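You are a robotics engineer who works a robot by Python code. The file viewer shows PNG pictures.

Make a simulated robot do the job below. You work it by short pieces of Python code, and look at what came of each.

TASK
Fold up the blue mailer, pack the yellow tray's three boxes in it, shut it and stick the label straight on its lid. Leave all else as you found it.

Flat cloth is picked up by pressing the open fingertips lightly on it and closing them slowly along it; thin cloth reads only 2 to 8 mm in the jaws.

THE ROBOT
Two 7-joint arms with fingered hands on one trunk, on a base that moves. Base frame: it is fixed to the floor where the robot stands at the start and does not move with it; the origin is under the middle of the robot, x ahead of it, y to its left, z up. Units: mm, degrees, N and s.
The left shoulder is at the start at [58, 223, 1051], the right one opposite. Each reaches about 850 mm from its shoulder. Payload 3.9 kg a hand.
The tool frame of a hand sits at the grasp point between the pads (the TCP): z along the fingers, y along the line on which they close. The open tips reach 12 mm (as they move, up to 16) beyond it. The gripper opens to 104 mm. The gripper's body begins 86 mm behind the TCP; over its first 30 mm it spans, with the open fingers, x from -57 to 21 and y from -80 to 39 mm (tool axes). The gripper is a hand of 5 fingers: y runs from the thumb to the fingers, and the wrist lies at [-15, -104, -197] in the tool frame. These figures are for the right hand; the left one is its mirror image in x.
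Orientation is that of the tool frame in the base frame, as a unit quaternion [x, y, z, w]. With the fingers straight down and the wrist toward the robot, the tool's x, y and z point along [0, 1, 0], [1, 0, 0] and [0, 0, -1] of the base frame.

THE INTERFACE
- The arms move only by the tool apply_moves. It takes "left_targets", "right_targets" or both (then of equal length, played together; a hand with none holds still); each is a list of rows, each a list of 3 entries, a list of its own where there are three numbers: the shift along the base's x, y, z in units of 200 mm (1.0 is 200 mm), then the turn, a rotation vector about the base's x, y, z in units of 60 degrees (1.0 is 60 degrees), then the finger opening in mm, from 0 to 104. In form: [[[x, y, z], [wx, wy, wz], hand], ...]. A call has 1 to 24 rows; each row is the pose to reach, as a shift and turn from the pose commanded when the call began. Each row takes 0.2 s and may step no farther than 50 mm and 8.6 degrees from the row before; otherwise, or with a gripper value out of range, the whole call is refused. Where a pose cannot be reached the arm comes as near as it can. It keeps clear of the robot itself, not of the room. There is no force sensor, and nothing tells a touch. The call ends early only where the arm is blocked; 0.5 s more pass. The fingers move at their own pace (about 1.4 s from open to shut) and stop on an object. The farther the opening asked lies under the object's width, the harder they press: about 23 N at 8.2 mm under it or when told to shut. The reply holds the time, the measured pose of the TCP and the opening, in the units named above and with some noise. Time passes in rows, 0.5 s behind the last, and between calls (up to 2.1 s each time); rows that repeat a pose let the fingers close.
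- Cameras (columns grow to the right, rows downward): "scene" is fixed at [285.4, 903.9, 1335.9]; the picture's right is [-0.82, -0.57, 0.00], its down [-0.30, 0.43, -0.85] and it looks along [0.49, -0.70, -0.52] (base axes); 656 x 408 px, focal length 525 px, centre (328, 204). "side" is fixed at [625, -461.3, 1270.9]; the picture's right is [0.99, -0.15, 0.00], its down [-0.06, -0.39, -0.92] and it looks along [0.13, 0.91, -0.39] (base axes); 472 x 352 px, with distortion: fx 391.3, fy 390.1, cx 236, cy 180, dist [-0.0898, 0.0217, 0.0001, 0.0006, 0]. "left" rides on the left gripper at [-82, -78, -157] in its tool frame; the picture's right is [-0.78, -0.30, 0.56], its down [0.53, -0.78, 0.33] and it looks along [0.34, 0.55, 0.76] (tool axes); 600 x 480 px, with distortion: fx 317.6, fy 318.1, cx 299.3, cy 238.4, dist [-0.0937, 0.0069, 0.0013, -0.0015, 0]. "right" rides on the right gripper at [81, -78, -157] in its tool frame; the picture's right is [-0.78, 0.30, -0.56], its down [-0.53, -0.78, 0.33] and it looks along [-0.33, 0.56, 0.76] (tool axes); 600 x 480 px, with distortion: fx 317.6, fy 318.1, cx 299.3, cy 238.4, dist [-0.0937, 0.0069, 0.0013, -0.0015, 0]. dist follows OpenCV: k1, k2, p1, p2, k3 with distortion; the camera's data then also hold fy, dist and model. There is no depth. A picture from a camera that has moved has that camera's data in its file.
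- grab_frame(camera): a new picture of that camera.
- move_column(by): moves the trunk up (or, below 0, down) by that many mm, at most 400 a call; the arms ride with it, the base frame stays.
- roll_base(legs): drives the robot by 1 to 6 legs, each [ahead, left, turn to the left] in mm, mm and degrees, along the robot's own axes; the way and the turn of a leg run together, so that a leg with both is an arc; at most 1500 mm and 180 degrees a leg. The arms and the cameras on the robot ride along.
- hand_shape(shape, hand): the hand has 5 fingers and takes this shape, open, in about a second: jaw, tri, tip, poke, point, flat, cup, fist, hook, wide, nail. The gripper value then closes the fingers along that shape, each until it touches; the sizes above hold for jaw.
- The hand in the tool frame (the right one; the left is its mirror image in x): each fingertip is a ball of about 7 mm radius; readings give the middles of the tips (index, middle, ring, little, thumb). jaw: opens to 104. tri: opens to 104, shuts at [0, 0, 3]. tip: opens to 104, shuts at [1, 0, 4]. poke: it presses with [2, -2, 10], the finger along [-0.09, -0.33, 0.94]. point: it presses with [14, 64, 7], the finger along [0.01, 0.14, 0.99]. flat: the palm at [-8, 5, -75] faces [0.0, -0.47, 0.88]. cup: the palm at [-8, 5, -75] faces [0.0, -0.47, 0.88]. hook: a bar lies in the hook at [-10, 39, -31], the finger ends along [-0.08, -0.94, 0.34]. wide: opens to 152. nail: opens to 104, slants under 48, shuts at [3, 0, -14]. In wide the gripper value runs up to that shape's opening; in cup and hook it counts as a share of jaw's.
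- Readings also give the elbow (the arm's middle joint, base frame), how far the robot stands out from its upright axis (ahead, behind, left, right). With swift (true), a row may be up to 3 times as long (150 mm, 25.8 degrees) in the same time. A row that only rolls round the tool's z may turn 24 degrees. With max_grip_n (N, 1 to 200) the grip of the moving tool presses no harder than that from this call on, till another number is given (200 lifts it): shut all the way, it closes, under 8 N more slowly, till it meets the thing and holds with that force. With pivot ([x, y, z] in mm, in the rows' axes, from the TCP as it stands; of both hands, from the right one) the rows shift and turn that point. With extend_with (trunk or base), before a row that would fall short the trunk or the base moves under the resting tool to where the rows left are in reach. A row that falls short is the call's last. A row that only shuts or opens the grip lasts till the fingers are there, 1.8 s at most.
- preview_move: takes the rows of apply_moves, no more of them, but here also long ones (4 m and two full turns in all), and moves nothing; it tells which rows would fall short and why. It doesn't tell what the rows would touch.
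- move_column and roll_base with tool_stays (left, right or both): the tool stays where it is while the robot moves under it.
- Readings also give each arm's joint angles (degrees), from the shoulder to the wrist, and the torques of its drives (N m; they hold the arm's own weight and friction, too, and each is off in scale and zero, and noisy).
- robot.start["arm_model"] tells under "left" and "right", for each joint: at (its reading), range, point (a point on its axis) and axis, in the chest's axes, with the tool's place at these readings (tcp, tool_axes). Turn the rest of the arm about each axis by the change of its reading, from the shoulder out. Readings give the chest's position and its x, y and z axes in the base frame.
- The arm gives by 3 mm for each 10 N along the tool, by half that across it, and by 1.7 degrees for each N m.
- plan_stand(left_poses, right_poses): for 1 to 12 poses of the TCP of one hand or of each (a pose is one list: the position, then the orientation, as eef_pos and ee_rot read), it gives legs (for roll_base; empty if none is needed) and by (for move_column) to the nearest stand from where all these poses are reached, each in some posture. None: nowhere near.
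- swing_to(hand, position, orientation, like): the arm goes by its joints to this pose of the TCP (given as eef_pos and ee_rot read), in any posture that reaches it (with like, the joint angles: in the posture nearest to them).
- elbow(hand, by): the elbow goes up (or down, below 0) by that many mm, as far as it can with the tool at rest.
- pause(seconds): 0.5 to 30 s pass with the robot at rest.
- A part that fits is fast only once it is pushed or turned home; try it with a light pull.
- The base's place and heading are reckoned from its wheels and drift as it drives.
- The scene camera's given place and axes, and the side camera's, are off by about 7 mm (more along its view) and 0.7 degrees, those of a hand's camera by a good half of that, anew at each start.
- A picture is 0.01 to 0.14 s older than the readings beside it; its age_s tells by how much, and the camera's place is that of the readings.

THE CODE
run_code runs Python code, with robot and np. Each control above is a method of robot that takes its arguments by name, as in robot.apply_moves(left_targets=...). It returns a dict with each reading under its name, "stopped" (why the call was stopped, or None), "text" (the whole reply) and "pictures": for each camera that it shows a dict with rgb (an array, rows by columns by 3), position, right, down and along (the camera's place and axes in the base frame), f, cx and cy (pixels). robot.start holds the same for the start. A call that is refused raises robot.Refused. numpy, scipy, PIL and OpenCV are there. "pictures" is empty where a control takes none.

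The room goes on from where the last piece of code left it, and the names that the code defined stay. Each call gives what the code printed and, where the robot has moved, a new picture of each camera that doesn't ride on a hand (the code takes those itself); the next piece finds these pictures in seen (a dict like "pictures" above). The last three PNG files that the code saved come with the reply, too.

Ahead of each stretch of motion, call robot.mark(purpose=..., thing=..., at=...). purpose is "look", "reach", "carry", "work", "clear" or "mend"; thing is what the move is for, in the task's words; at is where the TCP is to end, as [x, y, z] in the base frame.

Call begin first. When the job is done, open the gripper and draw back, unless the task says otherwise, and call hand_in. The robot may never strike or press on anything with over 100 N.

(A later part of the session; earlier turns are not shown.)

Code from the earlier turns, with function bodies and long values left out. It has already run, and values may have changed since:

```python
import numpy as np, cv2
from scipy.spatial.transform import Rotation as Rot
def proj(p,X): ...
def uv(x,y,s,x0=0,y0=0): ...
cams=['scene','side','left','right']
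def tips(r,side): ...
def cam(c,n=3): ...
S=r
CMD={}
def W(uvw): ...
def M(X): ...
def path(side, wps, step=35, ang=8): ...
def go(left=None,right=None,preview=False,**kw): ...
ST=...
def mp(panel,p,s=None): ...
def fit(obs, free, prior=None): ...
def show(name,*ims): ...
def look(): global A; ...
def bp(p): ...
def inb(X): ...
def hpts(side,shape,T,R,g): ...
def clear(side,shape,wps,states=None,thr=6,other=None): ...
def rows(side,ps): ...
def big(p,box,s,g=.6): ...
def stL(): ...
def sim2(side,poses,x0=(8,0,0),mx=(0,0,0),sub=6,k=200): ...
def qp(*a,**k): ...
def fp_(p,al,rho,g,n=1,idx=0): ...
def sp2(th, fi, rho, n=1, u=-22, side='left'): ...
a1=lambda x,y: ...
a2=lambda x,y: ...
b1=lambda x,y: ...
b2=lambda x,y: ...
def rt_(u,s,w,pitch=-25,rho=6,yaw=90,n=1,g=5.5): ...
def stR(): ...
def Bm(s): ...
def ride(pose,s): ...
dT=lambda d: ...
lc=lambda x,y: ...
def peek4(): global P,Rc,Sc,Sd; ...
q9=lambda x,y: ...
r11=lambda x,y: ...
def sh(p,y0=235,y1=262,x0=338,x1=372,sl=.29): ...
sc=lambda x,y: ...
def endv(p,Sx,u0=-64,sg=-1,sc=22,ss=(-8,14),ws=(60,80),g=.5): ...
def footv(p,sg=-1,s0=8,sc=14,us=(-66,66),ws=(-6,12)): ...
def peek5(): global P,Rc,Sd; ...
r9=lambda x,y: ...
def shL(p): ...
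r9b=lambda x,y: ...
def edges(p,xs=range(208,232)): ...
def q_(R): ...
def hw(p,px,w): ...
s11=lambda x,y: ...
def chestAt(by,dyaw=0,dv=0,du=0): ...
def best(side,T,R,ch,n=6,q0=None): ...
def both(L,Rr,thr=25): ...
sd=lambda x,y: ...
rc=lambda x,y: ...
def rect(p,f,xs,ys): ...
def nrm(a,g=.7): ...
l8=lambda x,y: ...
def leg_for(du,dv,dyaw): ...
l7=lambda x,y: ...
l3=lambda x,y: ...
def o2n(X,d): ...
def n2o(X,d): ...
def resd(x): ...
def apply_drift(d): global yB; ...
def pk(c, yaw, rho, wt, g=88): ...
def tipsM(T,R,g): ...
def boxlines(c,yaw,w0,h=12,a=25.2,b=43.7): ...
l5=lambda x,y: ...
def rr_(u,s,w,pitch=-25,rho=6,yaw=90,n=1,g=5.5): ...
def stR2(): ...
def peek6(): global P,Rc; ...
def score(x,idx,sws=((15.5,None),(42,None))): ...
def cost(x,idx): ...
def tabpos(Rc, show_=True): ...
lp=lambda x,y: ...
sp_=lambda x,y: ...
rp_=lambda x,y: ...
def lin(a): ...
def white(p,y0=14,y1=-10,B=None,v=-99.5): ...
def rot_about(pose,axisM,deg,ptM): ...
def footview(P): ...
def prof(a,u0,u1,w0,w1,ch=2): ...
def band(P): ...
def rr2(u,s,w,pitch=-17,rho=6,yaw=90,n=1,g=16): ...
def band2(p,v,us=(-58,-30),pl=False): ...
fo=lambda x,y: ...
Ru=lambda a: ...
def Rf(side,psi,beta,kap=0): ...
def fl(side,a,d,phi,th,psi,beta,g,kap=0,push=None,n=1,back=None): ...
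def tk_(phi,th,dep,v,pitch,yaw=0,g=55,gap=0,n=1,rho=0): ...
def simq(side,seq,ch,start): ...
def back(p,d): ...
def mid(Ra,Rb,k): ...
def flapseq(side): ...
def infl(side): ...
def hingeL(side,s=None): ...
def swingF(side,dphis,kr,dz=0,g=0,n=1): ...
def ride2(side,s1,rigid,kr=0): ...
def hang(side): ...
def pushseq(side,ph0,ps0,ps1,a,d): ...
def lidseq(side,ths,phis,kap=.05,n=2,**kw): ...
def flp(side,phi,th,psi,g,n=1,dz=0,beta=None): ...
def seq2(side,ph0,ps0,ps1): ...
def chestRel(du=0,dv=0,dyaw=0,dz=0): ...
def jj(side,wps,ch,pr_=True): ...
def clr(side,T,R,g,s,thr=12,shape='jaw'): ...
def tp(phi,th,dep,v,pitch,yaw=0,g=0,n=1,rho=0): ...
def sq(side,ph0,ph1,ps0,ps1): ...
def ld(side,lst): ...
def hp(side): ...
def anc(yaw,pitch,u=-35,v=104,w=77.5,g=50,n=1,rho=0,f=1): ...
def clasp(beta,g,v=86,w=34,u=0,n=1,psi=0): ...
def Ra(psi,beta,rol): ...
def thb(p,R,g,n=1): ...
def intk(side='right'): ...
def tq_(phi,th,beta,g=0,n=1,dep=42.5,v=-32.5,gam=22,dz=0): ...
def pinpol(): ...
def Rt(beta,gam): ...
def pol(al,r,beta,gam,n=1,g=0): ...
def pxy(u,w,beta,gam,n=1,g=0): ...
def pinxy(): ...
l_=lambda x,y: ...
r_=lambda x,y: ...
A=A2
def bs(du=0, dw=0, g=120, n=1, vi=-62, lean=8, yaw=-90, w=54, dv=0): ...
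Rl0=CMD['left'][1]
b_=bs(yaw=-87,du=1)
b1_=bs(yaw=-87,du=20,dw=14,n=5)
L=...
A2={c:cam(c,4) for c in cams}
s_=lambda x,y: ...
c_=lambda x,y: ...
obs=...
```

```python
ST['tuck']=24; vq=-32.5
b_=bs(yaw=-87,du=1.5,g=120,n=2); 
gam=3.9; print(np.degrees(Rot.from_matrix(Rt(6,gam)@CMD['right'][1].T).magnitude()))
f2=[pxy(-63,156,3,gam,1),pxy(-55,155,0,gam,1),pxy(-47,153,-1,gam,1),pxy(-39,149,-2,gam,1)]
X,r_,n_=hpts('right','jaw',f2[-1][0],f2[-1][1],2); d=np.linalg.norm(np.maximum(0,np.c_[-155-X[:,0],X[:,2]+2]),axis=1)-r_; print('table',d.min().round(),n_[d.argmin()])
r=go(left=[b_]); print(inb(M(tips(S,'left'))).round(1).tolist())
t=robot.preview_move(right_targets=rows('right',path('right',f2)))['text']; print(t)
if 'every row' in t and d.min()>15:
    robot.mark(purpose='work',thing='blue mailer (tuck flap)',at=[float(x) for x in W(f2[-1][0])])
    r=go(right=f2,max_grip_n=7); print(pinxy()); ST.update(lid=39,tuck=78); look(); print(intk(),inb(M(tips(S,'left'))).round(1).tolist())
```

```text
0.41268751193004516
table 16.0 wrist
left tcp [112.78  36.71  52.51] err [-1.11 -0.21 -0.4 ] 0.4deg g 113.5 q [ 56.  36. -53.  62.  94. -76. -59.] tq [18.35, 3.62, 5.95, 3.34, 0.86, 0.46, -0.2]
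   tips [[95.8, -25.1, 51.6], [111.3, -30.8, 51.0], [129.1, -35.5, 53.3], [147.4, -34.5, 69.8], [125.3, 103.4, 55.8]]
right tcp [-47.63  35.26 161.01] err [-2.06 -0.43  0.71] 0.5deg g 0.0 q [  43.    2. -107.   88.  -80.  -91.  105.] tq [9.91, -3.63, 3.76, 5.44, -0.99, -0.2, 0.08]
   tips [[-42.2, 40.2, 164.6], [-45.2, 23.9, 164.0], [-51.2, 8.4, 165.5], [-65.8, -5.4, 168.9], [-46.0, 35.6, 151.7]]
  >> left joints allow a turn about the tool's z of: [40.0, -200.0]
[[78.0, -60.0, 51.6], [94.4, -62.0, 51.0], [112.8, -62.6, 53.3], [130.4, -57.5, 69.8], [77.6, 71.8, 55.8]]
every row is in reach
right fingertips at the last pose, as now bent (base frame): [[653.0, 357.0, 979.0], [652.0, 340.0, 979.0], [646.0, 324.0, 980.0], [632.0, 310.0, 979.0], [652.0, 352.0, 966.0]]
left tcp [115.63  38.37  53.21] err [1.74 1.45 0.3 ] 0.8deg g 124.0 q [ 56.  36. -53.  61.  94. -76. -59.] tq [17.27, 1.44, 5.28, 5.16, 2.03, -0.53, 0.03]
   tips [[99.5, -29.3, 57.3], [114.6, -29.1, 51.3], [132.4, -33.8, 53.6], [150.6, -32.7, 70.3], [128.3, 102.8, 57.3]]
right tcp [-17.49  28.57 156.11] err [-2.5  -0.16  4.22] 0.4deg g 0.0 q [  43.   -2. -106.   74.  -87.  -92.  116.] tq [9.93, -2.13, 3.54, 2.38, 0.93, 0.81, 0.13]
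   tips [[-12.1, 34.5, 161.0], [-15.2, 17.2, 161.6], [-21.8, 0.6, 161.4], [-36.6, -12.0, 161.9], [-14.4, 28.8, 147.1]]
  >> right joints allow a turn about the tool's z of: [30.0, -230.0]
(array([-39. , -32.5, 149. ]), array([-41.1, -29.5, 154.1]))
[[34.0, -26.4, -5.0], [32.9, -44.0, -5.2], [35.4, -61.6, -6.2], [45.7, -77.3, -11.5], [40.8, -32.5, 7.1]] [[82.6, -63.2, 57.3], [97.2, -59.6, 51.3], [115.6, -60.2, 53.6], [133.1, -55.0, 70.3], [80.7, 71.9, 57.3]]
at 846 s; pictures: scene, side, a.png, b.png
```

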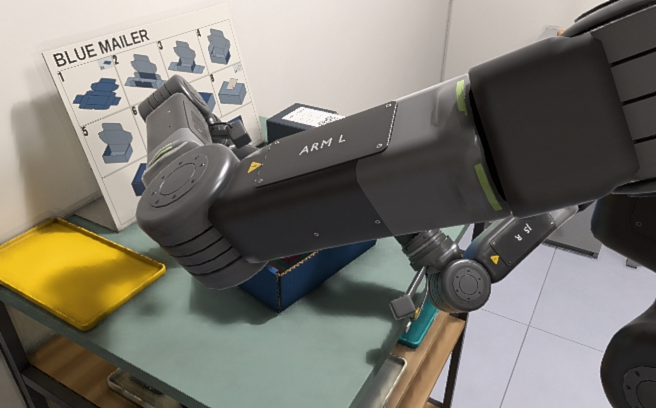

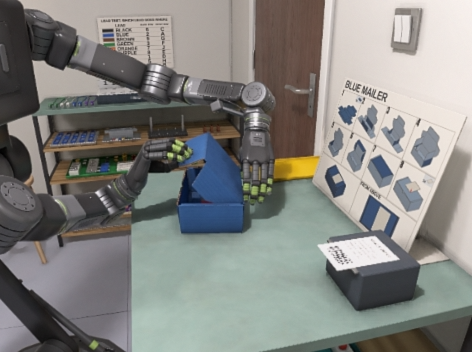

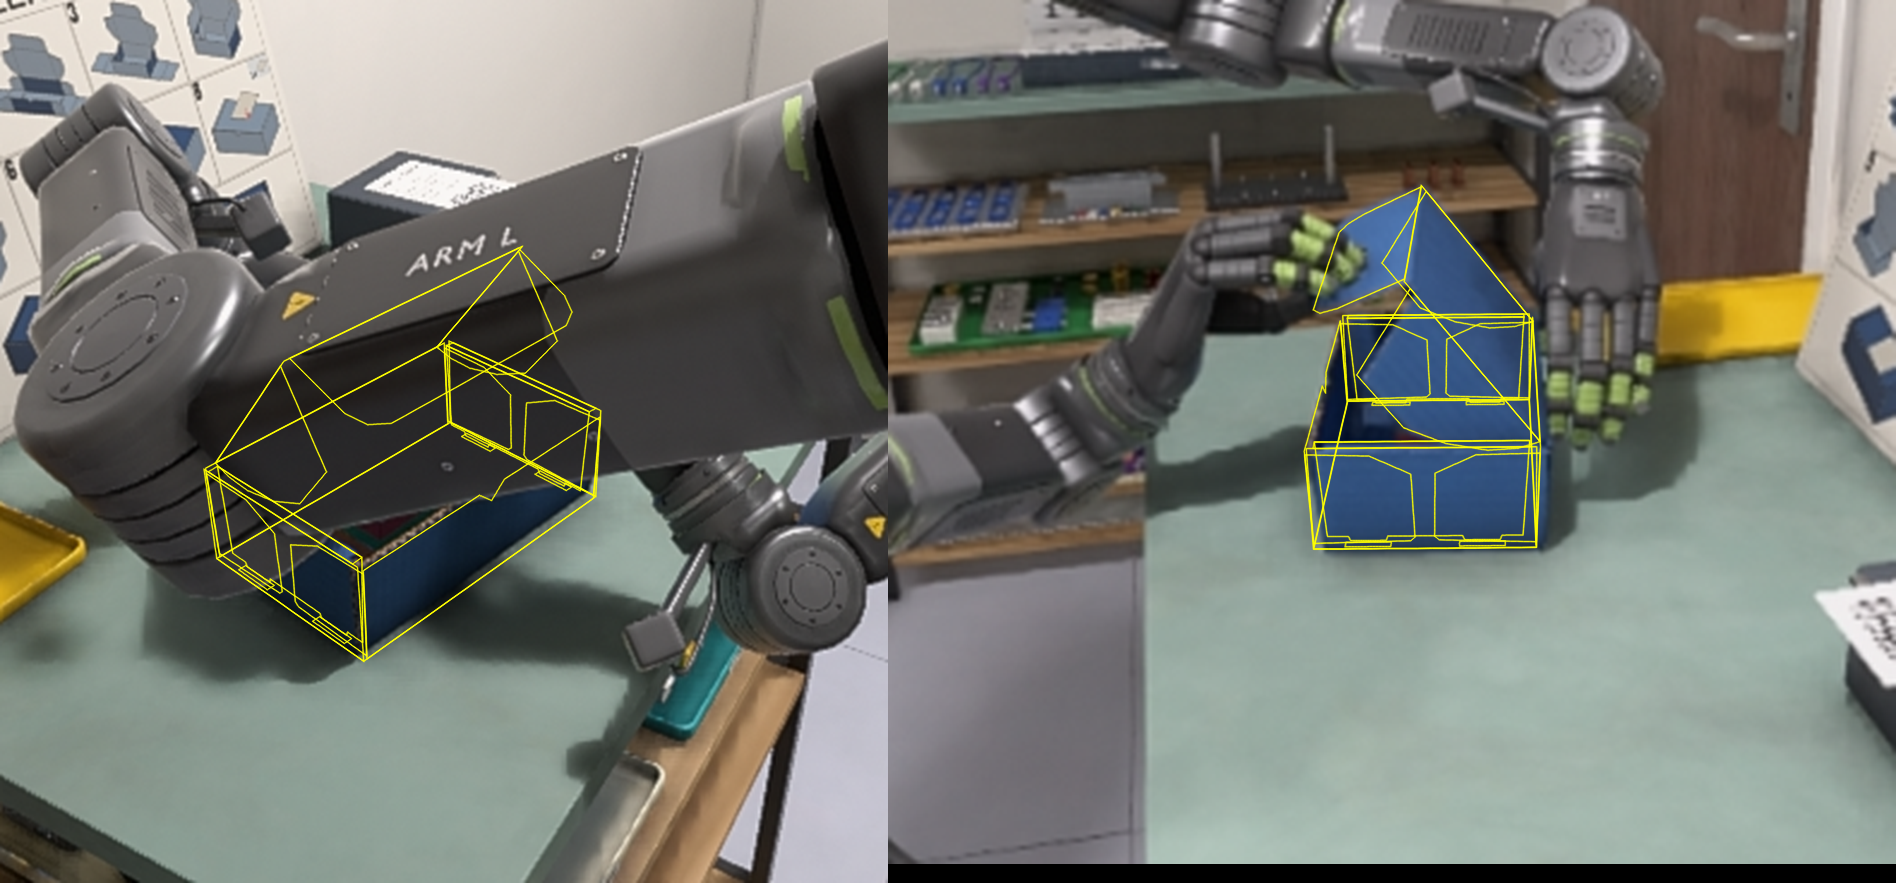

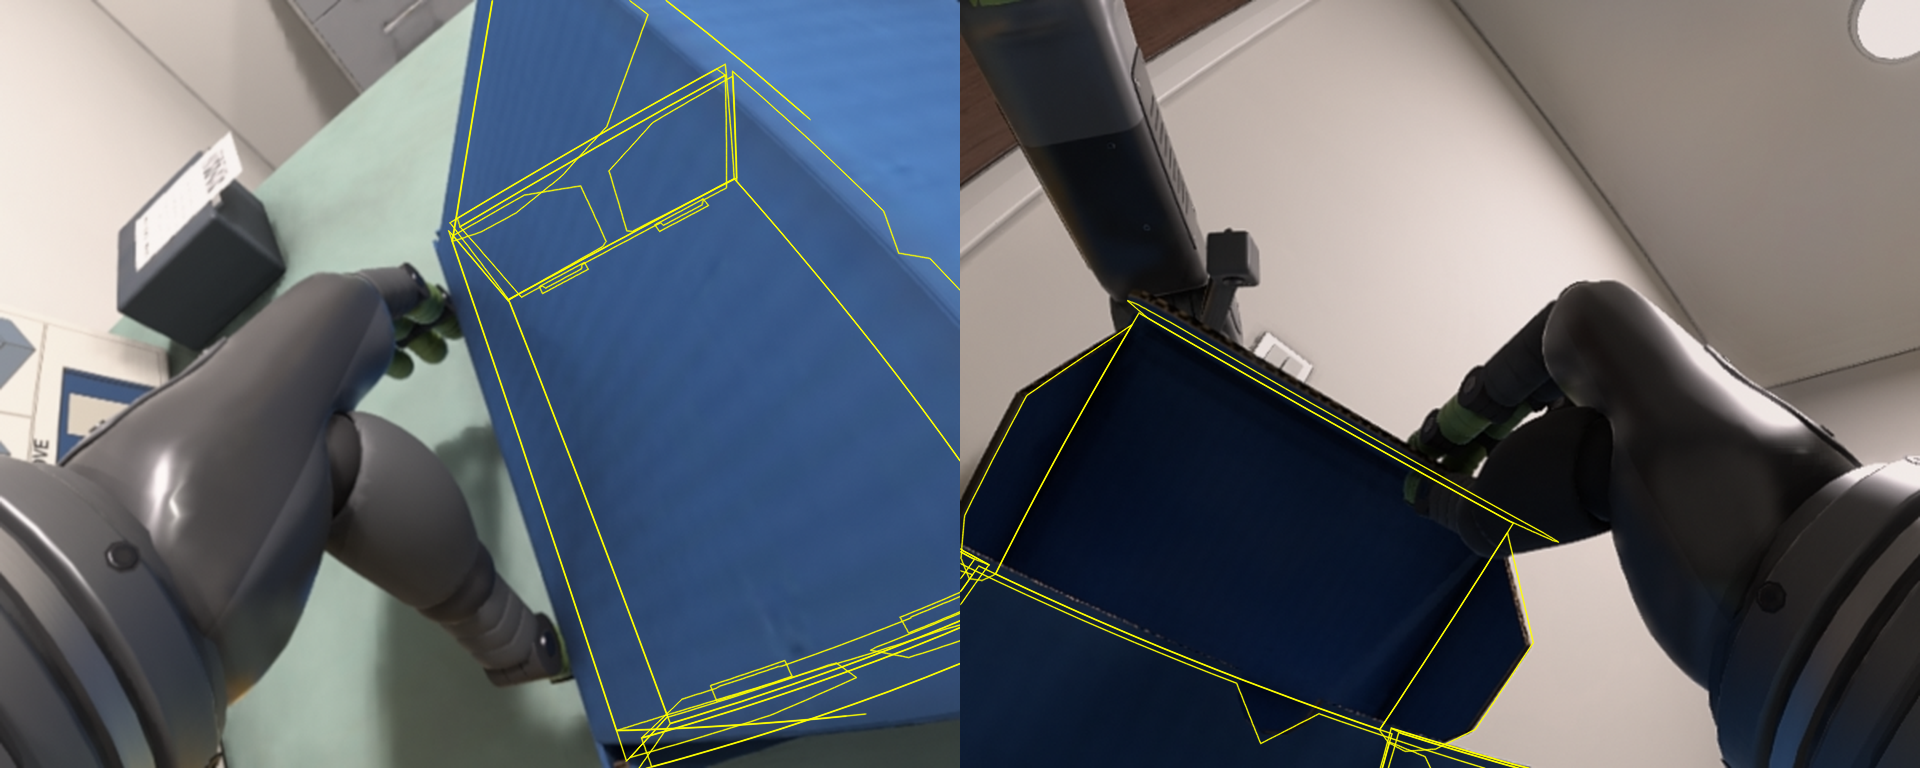

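```python
A2={c:cam(c,4) for c in cams}
show('a.png',big(A2['side'],(150,115,290,245),7,0.6),big(A2['scene'],(230,220,400,330),6,0.6))
show('b.png',big(A2['right'],(0,160,400,480),3,0.45))
```

```text
Traceback (most recent call last):
  File "code765", line 3, in <module>
    show('a.png',big(A2['side'],(150,115,290,245),7,0.6),big(A2['scene'],(230,220,400,330),6,0.6))
                 ~~~^^^^^^^^^^^^^^^^^^^^^^^^^^^^^^^^^^^^
  File "code164", line 12, in big
    im=Image.fromarray(gam(p,g)).crop(box); return np.array(im.resize((im.width*s,im.height*s),Image.BICUBIC))
                       ~~~^^^^^
TypeError: 'float' object is not callable
at 846 s; pictures: none, as the robot has not moved
```

```python
gm_=gam
def gam(p,g=1): return (255*(np.clip(np.asarray(p['rgb'],float),0,255)/255.)**g).round().astype(np.uint8)
show('a.png',big(A2['side'],(150,115,290,245),7,0.6),big(A2['scene'],(230,220,400,330),6,0.6))
show('b.png',big(A2['right'],(0,160,400,480),3,0.45))
```

```text
at 846 s; pictures: a.png, b.png
```

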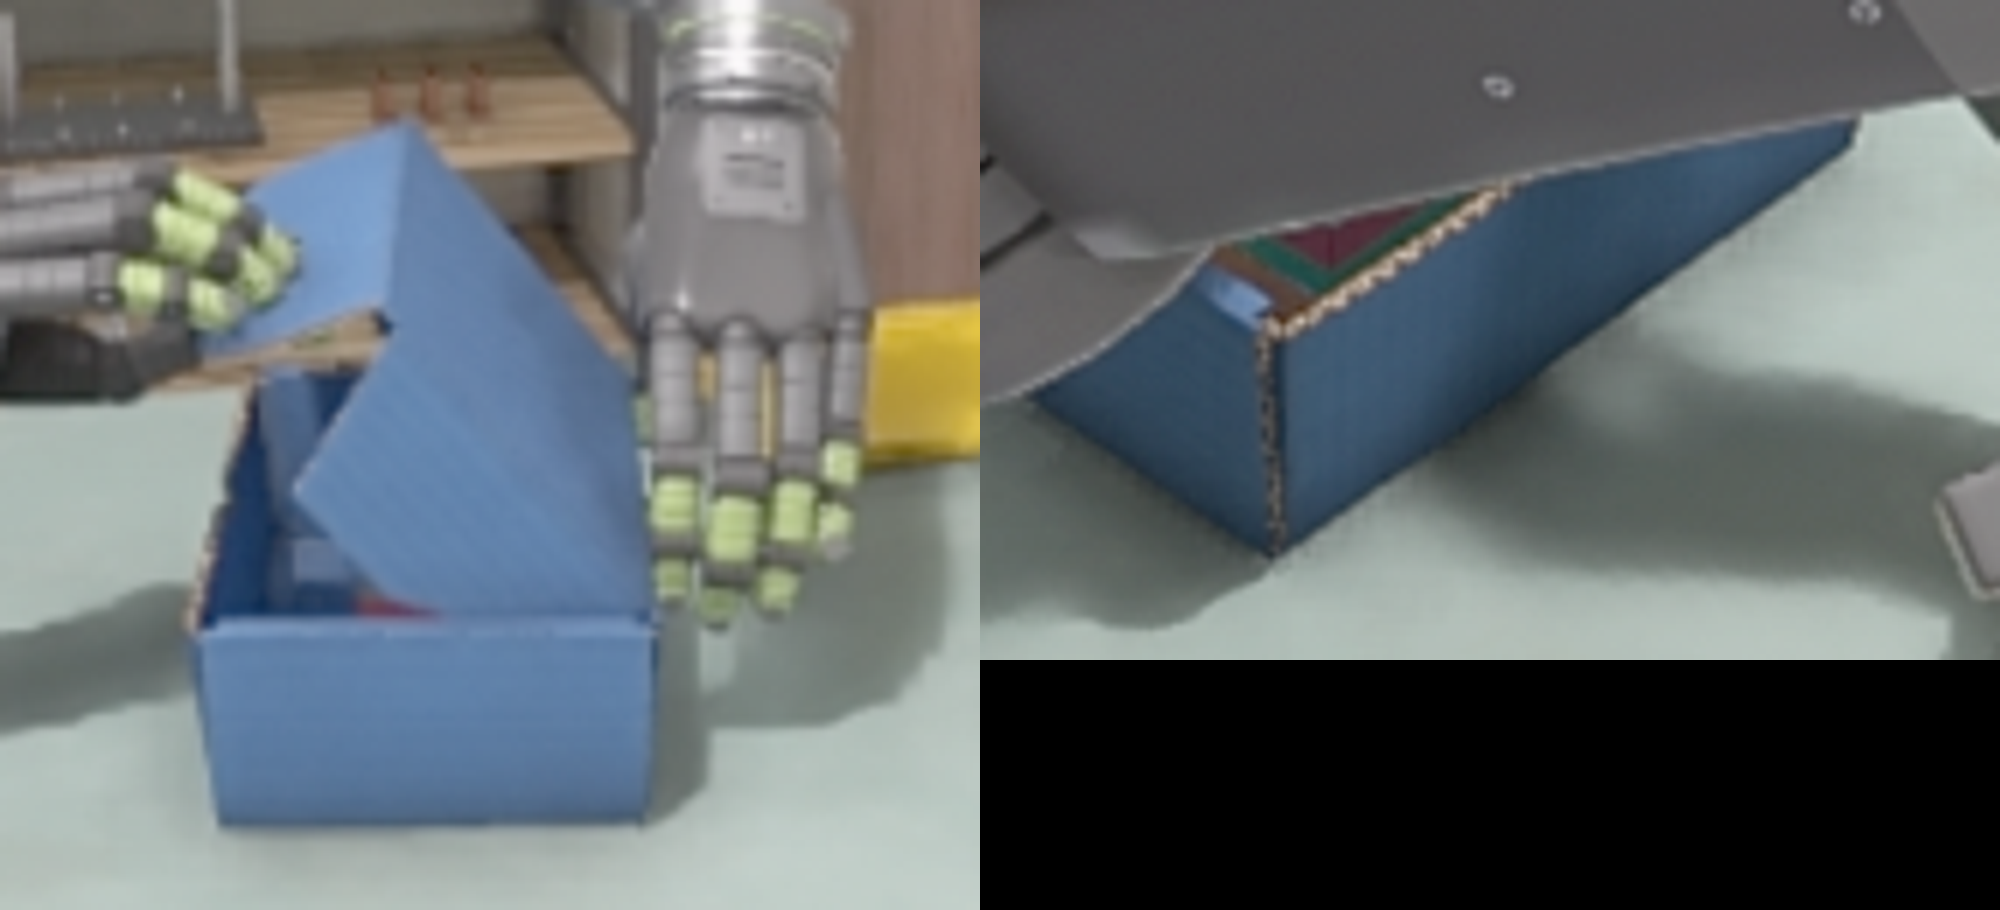

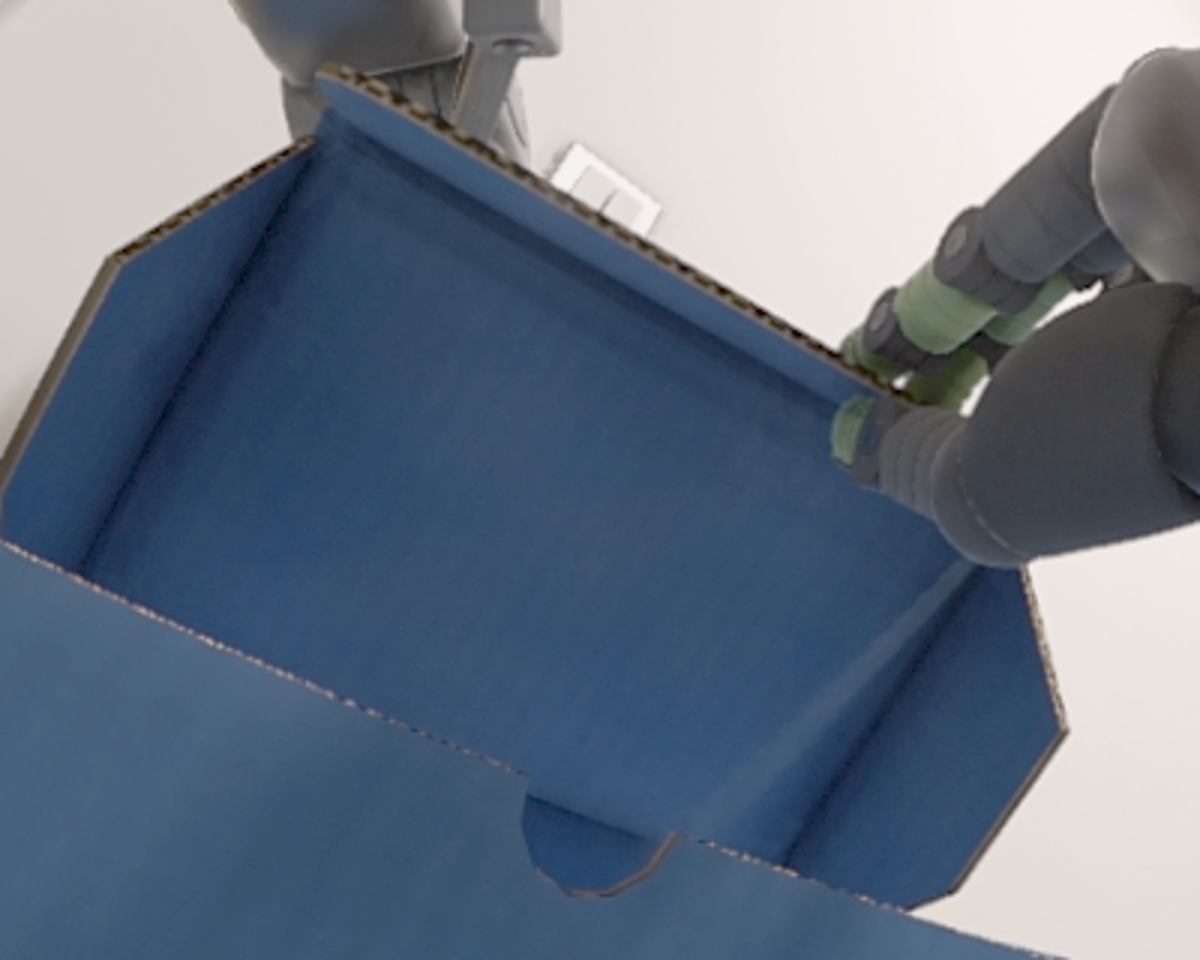

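```python
s_=lambda x,y:uv(x,y,7,150,115); c_=lambda x,y:uv(x-980,y,6,230,220); r_=lambda x,y:uv(x,y,3,0,160)
obs=[(A2['left'],b1(434,241),'back',(135.5,-104.5,-2)),
     (A2['side'],s_(218,823),'base',(-68,-107,-2)),(A2['side'],s_(646,818),'base',(68,-107,-2)),(A2['side'],s_(410,120),'lid',(264,97,-1)),(A2['side'],s_(383,316),'lid',(264,-97,-1)),(A2['side'],s_(297,493),'dustR',(236,-155.3,-1)),
     (A2['scene'],c_(1275,556),'base',(-69,106,-2)),(A2['scene'],c_(1853,145),'base',(-69,-105,-2)),(A2['scene'],c_(1275,328),'front',(-134,104.5,-1)),
     (A2['right'],r_(112,260),'dustL',(236,155.3,-1)),(A2['right'],r_(1066,730),'dustR',(236,-155.3,-1))]
fit(obs,['u','v','yaw','lid','back','front','dustR','dustL']); yB=ST['yaw']
for tk in(70,76,82): ST['tuck']=tk; print(tk,intk())
print(pinxy(),inb(M(tips(S,'left'))).round(1).tolist(),inb(mp('lid',(135.5,0,0))),inb(mp('lid',(264,0,0))))
```

```text
{'u': 39.9, 'v': 48.9, 'yaw': -12.2, 'lid': 37.0, 'back': 90.4, 'front': 90.4, 'dustR': 88.6, 'dustL': 86.5} res [[0.4, -1.2], [0.8, 1.0], [1.6, 0.7], [0.6, -0.7], [1.4, -2.0], [0.1, -0.6], [1.8, 1.4], [-1.1, 1.9], [-0.2, 0.4], [-0.3, 0.5], [-0.0, 0.3]]
70 [[38.0, -25.1, -2.0], [37.2, -42.7, -2.4], [40.1, -60.3, -3.1], [51.2, -75.7, -7.1], [43.2, -31.2, 10.9]]
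76 [[37.5, -25.1, -5.9], [36.6, -42.7, -6.2], [39.4, -60.3, -7.3], [50.1, -75.7, -12.4], [44.0, -31.2, 6.4]]
82 [[36.5, -25.1, -9.8], [35.7, -42.7, -10.0], [38.3, -60.3, -11.3], [48.4, -75.7, -17.5], [44.3, -31.2, 1.7]]
(array([-46.3, -31.2, 149. ]), array([-48.3, -28.1, 154.1])) [[74.9, -63.8, 57.3], [89.5, -60.5, 51.3], [107.9, -61.3, 53.6], [125.5, -56.4, 70.3], [75.1, 71.3, 57.3]] [[67.49  0.   67.5 ]] [[-10.61   0.   169.54]]
at 846 s; pictures: none, as the robot has not moved
```

```python
ST['tuck']=75
def rp(u,w,beta,g,n=1,v=-28,gm=0): return bp([u,v,w]),Rt(beta,gm),g,n
print(inb(M(CMD['right'][0])).round(1))
Rr=[rp(-52,158,0,24,2,-30,3),rp(-54,170,14,54,2,-30,2),rp(-52,175,46,90,4),rp(-45,172,86,104,5)]
st=[dict(tuck=62),dict(tuck=42),dict(tuck=38),dict(tuck=38)]
clear('right','jaw',Rr,st,thr=12,other=hp('left')); go(right=Rr,preview=True)
```

```text
[[-49.4 -31.4 151.9]]
0 wp 0 {'tuck': (-7.7, 'm2')}
1 wp 0 {'tuck': (-1.6, 'm2')}
2 wp 1 {'tuck': (-4.8, 'l2')}
3 wp 1 {'tuck': (8.7, 'i2')}
4 wp 2 {}
5 wp 2 {}
6 wp 2 {}
7 wp 2 {}
8 wp 3 {}
9 wp 3 {}
10 wp 3 {}
11 wp 3 {}
12 wp 3 {}
13 rows: every row is in reach
right fingertips at the last pose, as now bent (base frame): [[660.0, 359.0, 990.0], [658.0, 342.0, 991.0], [655.0, 325.0, 995.0], [652.0, 312.0, 1007.0], [645.0, 356.0, 991.0]]
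at 846 s; pictures: scene, side
```

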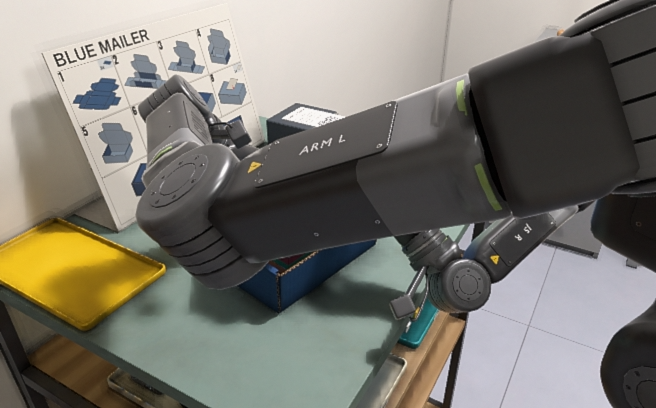

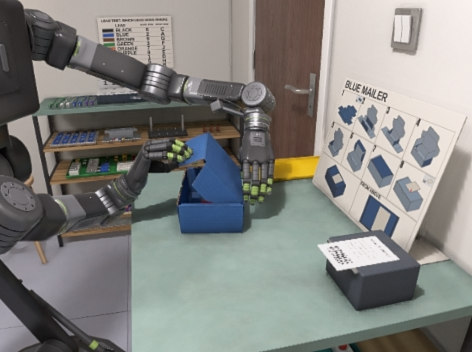

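```python
robot.mark(purpose='reach',thing='blue mailer (lid and tuck flap)',at=[float(x) for x in W(Rr[-1][0])])
r=go(right=Rr); ST.update(tuck=38); look()
```

```text
left tcp [113.93  37.21  53.61] err [0.03 0.29 0.7 ] 0.4deg g 120.8 q [ 56.  37. -53.  62.  94. -76. -58.] tq [17.87, 4.13, 6.26, 3.61, 0.83, 0.46, -0.18]
   tips [[97.0, -28.1, 55.7], [113.8, -29.9, 52.0], [130.3, -35.0, 54.4], [148.5, -34.0, 70.9], [126.4, 103.9, 57.6]]
right tcp [ -9.54  31.11 171.11] err [ 0.48  0.01 -0.89] 0.6deg g 94.3 q [ 62.  -7. -72.  95.  21. -98.  66.] tq [14.01, -2.11, 5.52, 4.49, -0.9, 0.39, 0.19]
   tips [[45.5, 25.2, 170.4], [42.1, 9.0, 169.6], [36.2, -6.6, 173.3], [33.2, -22.6, 192.4], [-65.3, 43.0, 166.1]]
  >> right joints allow a turn about the tool's z of: [60.0, -150.0]
at 852 s; pictures: scene, side, a.png, b.png
```

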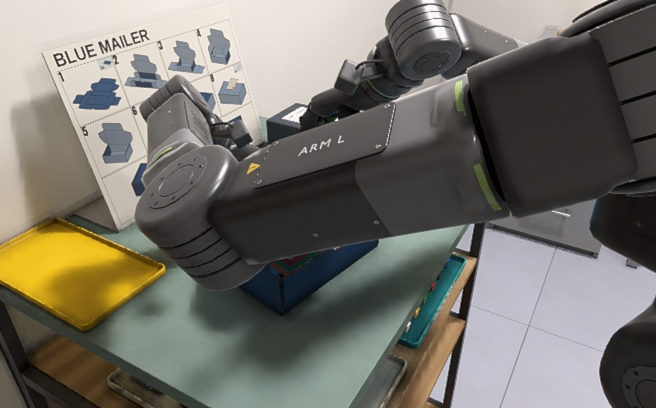

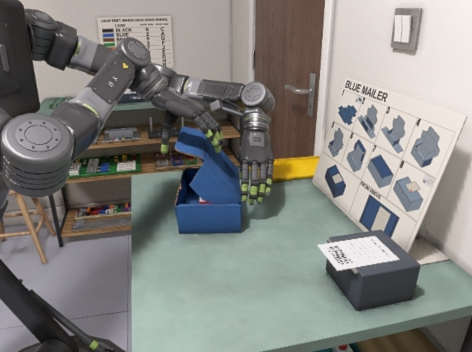

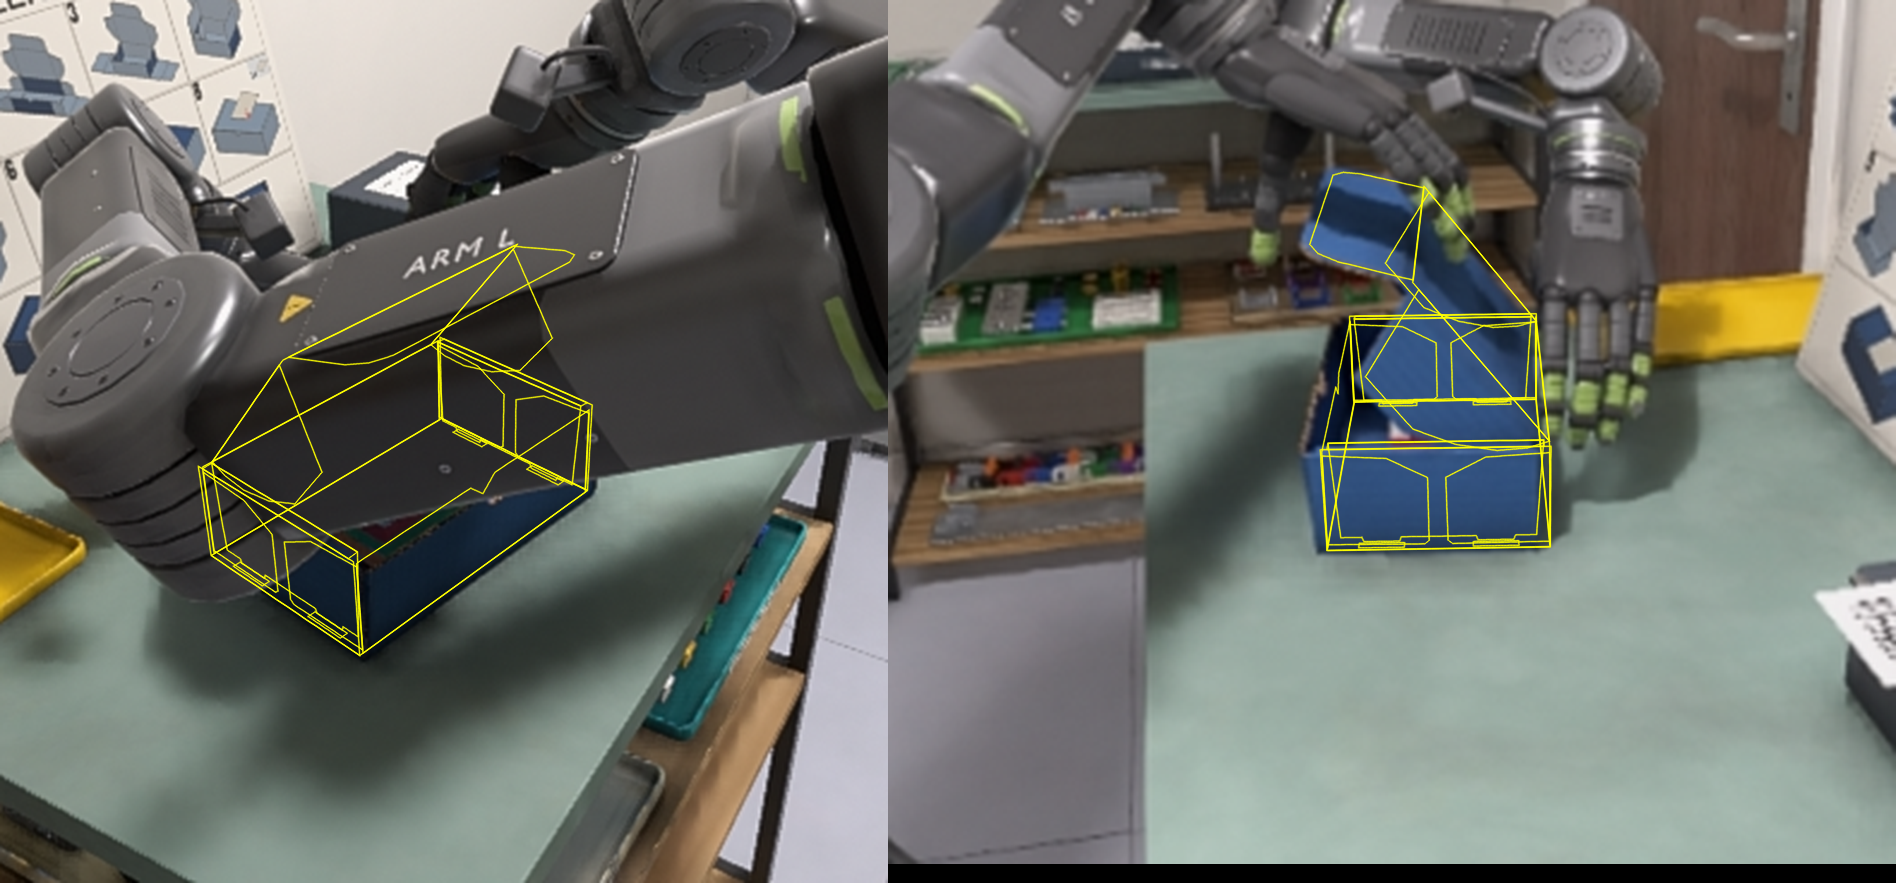

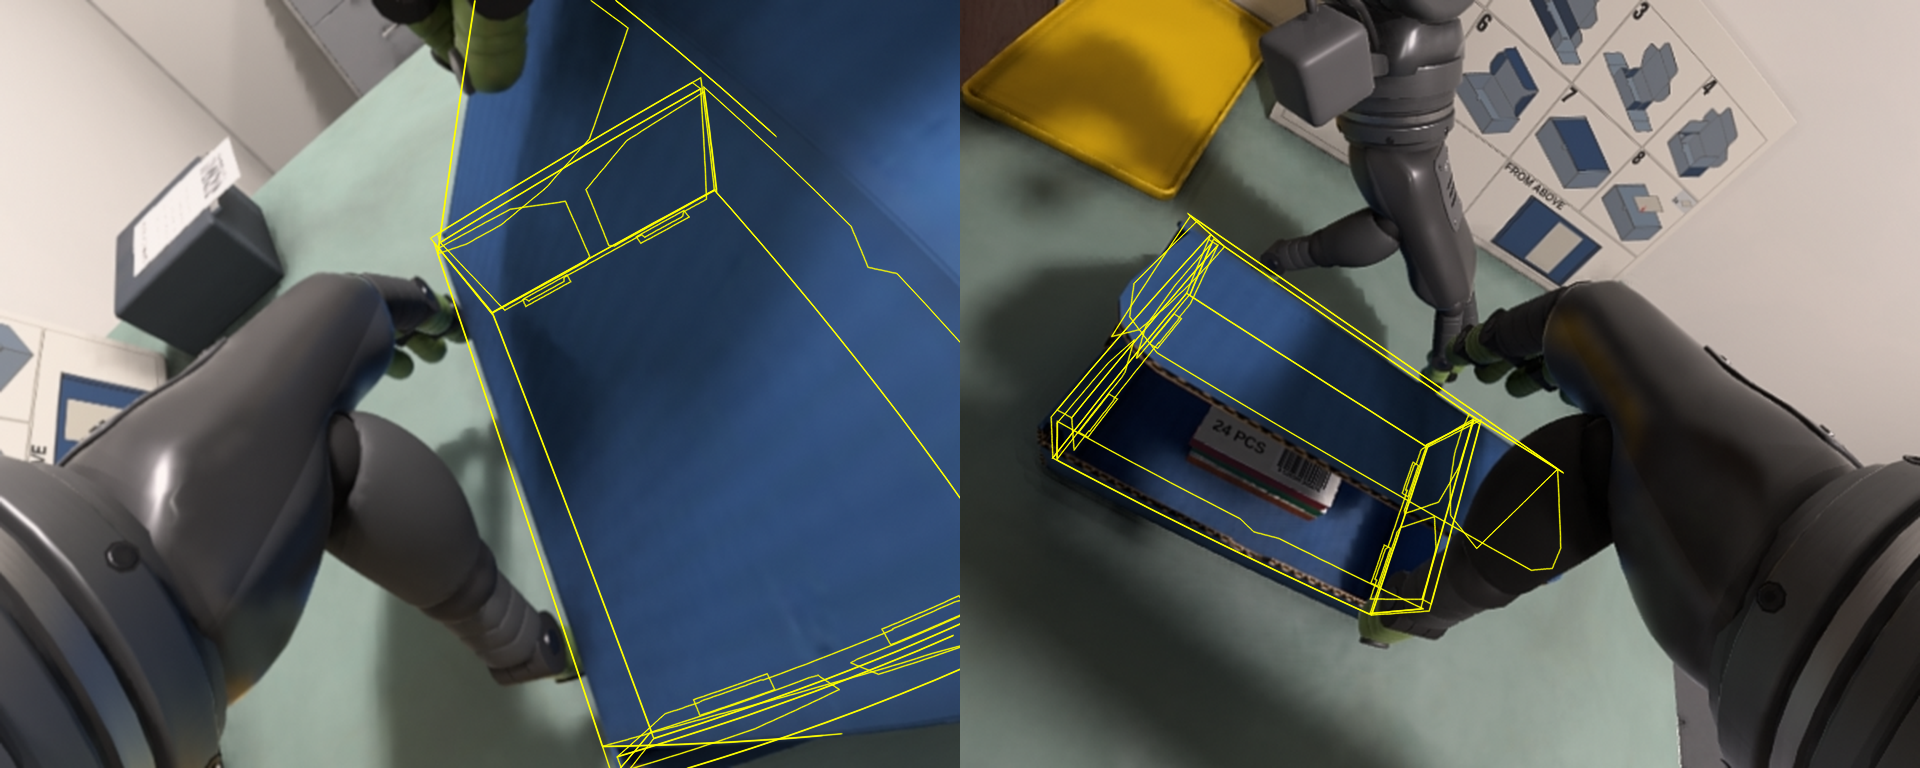

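```python
A2={c:cam(c,4) for c in cams}
show('a.png',big(A2['side'],(150,115,290,245),7,0.6),big(A2['scene'],(230,220,400,330),6,0.6))
show('b.png',big(A2['right'],(30,120,400,420),4,0.45))
```

```text
at 856 s; pictures: a.png, b.png
```

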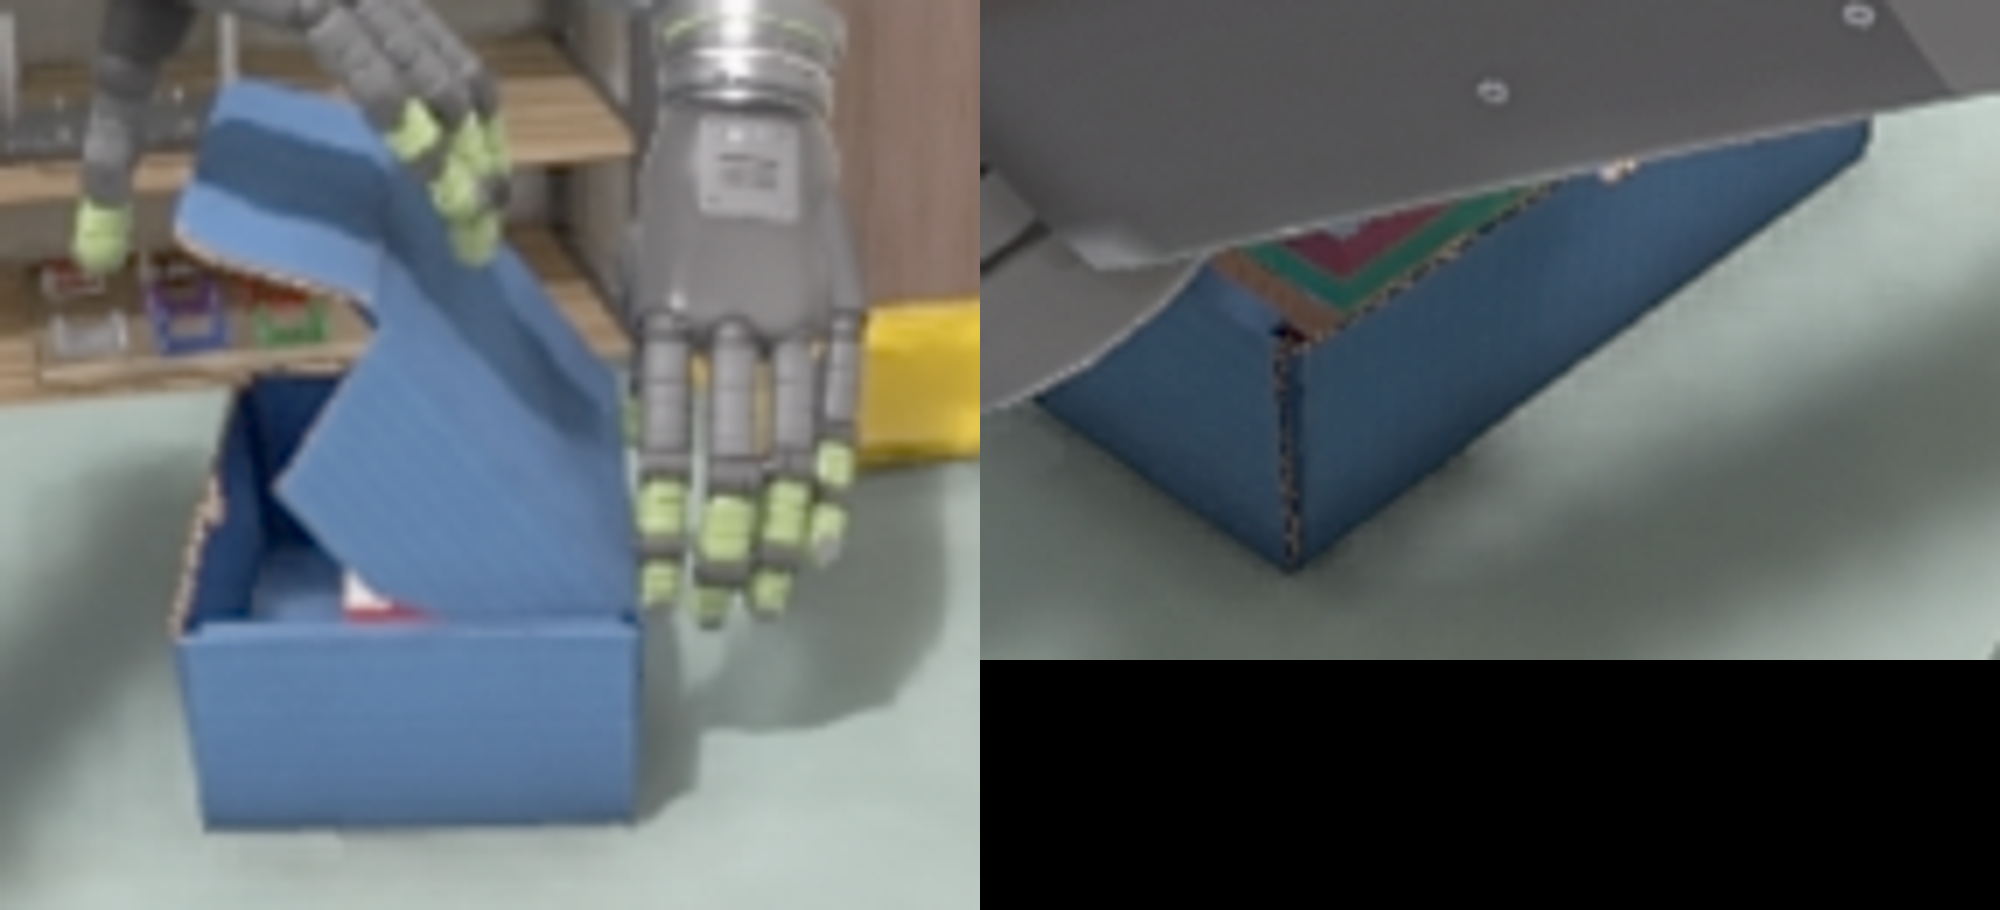

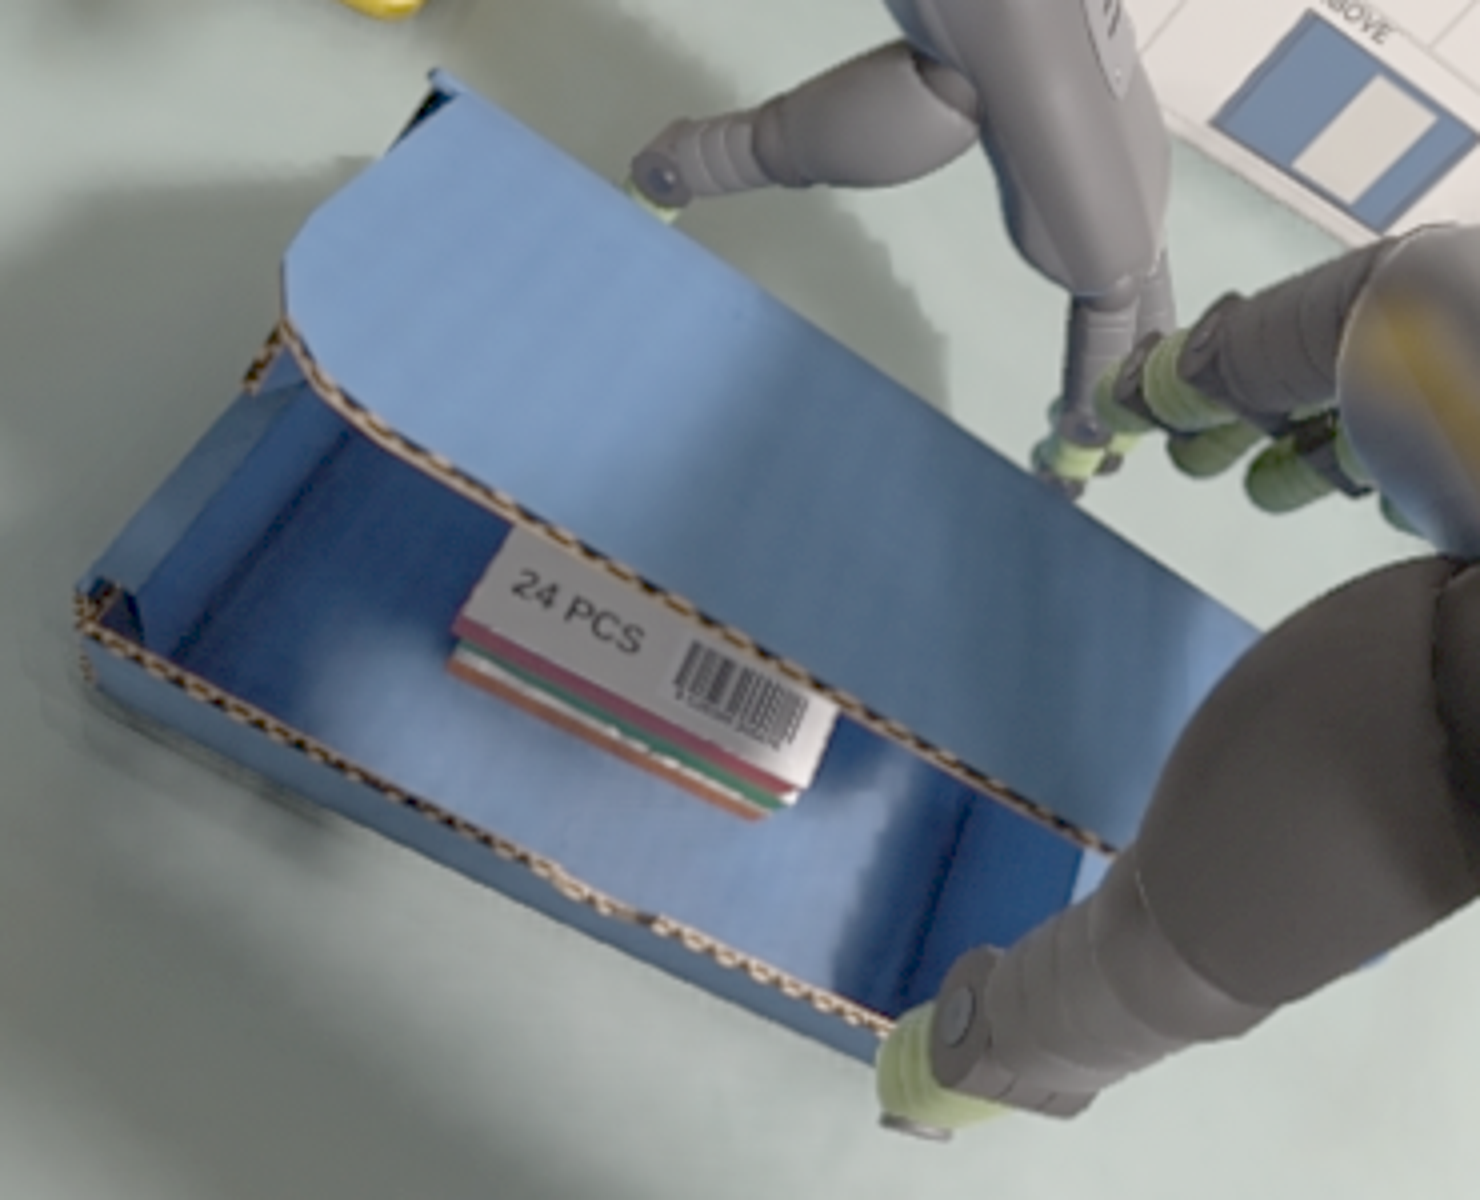

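```python
r_=lambda x,y:uv(x,y,4,30,120)
obs=[(A2['left'],b1(444,243),'back',(135.5,-104.5,-2)),
     (A2['side'],s_(205,828),'base',(-68,-107,-2)),(A2['side'],s_(634,823),'base',(68,-107,-2)),(A2['side'],s_(372,312),'lid',(264,-97,-1)),(A2['side'],s_(276,488),'dustR',(236,-155.3,-1)),(A2['side'],s_(177,636),'front',(-134,-104.5,-1)),
     (A2['scene'],c_(1293,573),'base',(-69,106,-2)),(A2['scene'],c_(1865,155),'base',(-69,-105,-2)),(A2['scene'],c_(1300,345),'front',(-134,104.5,-1)),
     (A2['right'],r_(432,72),'lid',(264,98,-2)),(A2['right'],r_(85,625),'front',(-134,104.5,-1)),(A2['right'],r_(250,385),'dustL',(236,155.3,-1)),(A2['right'],r_(110,580),'spL',(-66,179.5,-2))]
fit(obs,['u','v','yaw','lid','back','front','dustR','dustL']); yB=ST['yaw']
for tk in(34,38,42):
    s=dict(ST,tuck=tk); print(tk,[np.round((proj(A2['right'],W(mp('tuck',(326,v_,-1),s)))[0]-[30,120])*4).tolist() for v_ in(60,0,-50)],np.round((proj(A2['side'],W(mp('tuck',(326,-73,-1),s)))[0]-[150,115])*7))
print(inb(M(tips(S,'right'))).round(1).tolist(),S['right_fingertips'],inb(M(tips(S,'left'))).round(1).tolist(),inb(mp('lid',(135.5,0,0))),inb(mp('front',(-134,0,0))))
```

```text
{'u': 34.4, 'v': 49.8, 'yaw': -12.6, 'lid': 39.6, 'back': 89.0, 'front': 86.4, 'dustR': 93.2, 'dustL': 88.5} res [[-3.8, -2.7], [-0.2, 0.3], [0.5, 0.2], [-0.3, -0.6], [0.8, 0.2], [-0.4, -0.2], [1.2, 0.3], [-0.1, 1.8], [0.6, 0.8], [-0.6, -1.2], [-0.5, -1.2], [-0.6, 0.9], [1.0, 0.2]]
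34 [[457.0, 484.0], [899.0, 744.0], [1194.0, 912.0]] [169. 220.]
38 [[444.0, 506.0], [880.0, 759.0], [1174.0, 923.0]] [165. 233.]
42 [[432.0, 526.0], [862.0, 772.0], [1153.0, 933.0]] [163. 246.]
[[16.2, -21.6, 170.4], [16.4, -38.2, 169.6], [14.1, -54.7, 173.3], [14.6, -70.9, 192.4], [-95.8, -28.3, 166.1]] [[5.8, 54.9, 4.0], [-10.8, 54.9, 4.9], [-27.3, 52.7, 1.1], [-43.6, 54.2, -17.9], [0.0, -57.2, 1.6]] [[78.1, -62.4, 55.7], [94.8, -60.5, 52.0], [112.0, -61.9, 54.4], [129.7, -56.9, 70.9], [78.0, 72.9, 57.6]] [[69.21  0.   67.49]] [[-72.11   0.    65.87]]
at 856 s; pictures: none, as the robot has not moved
```

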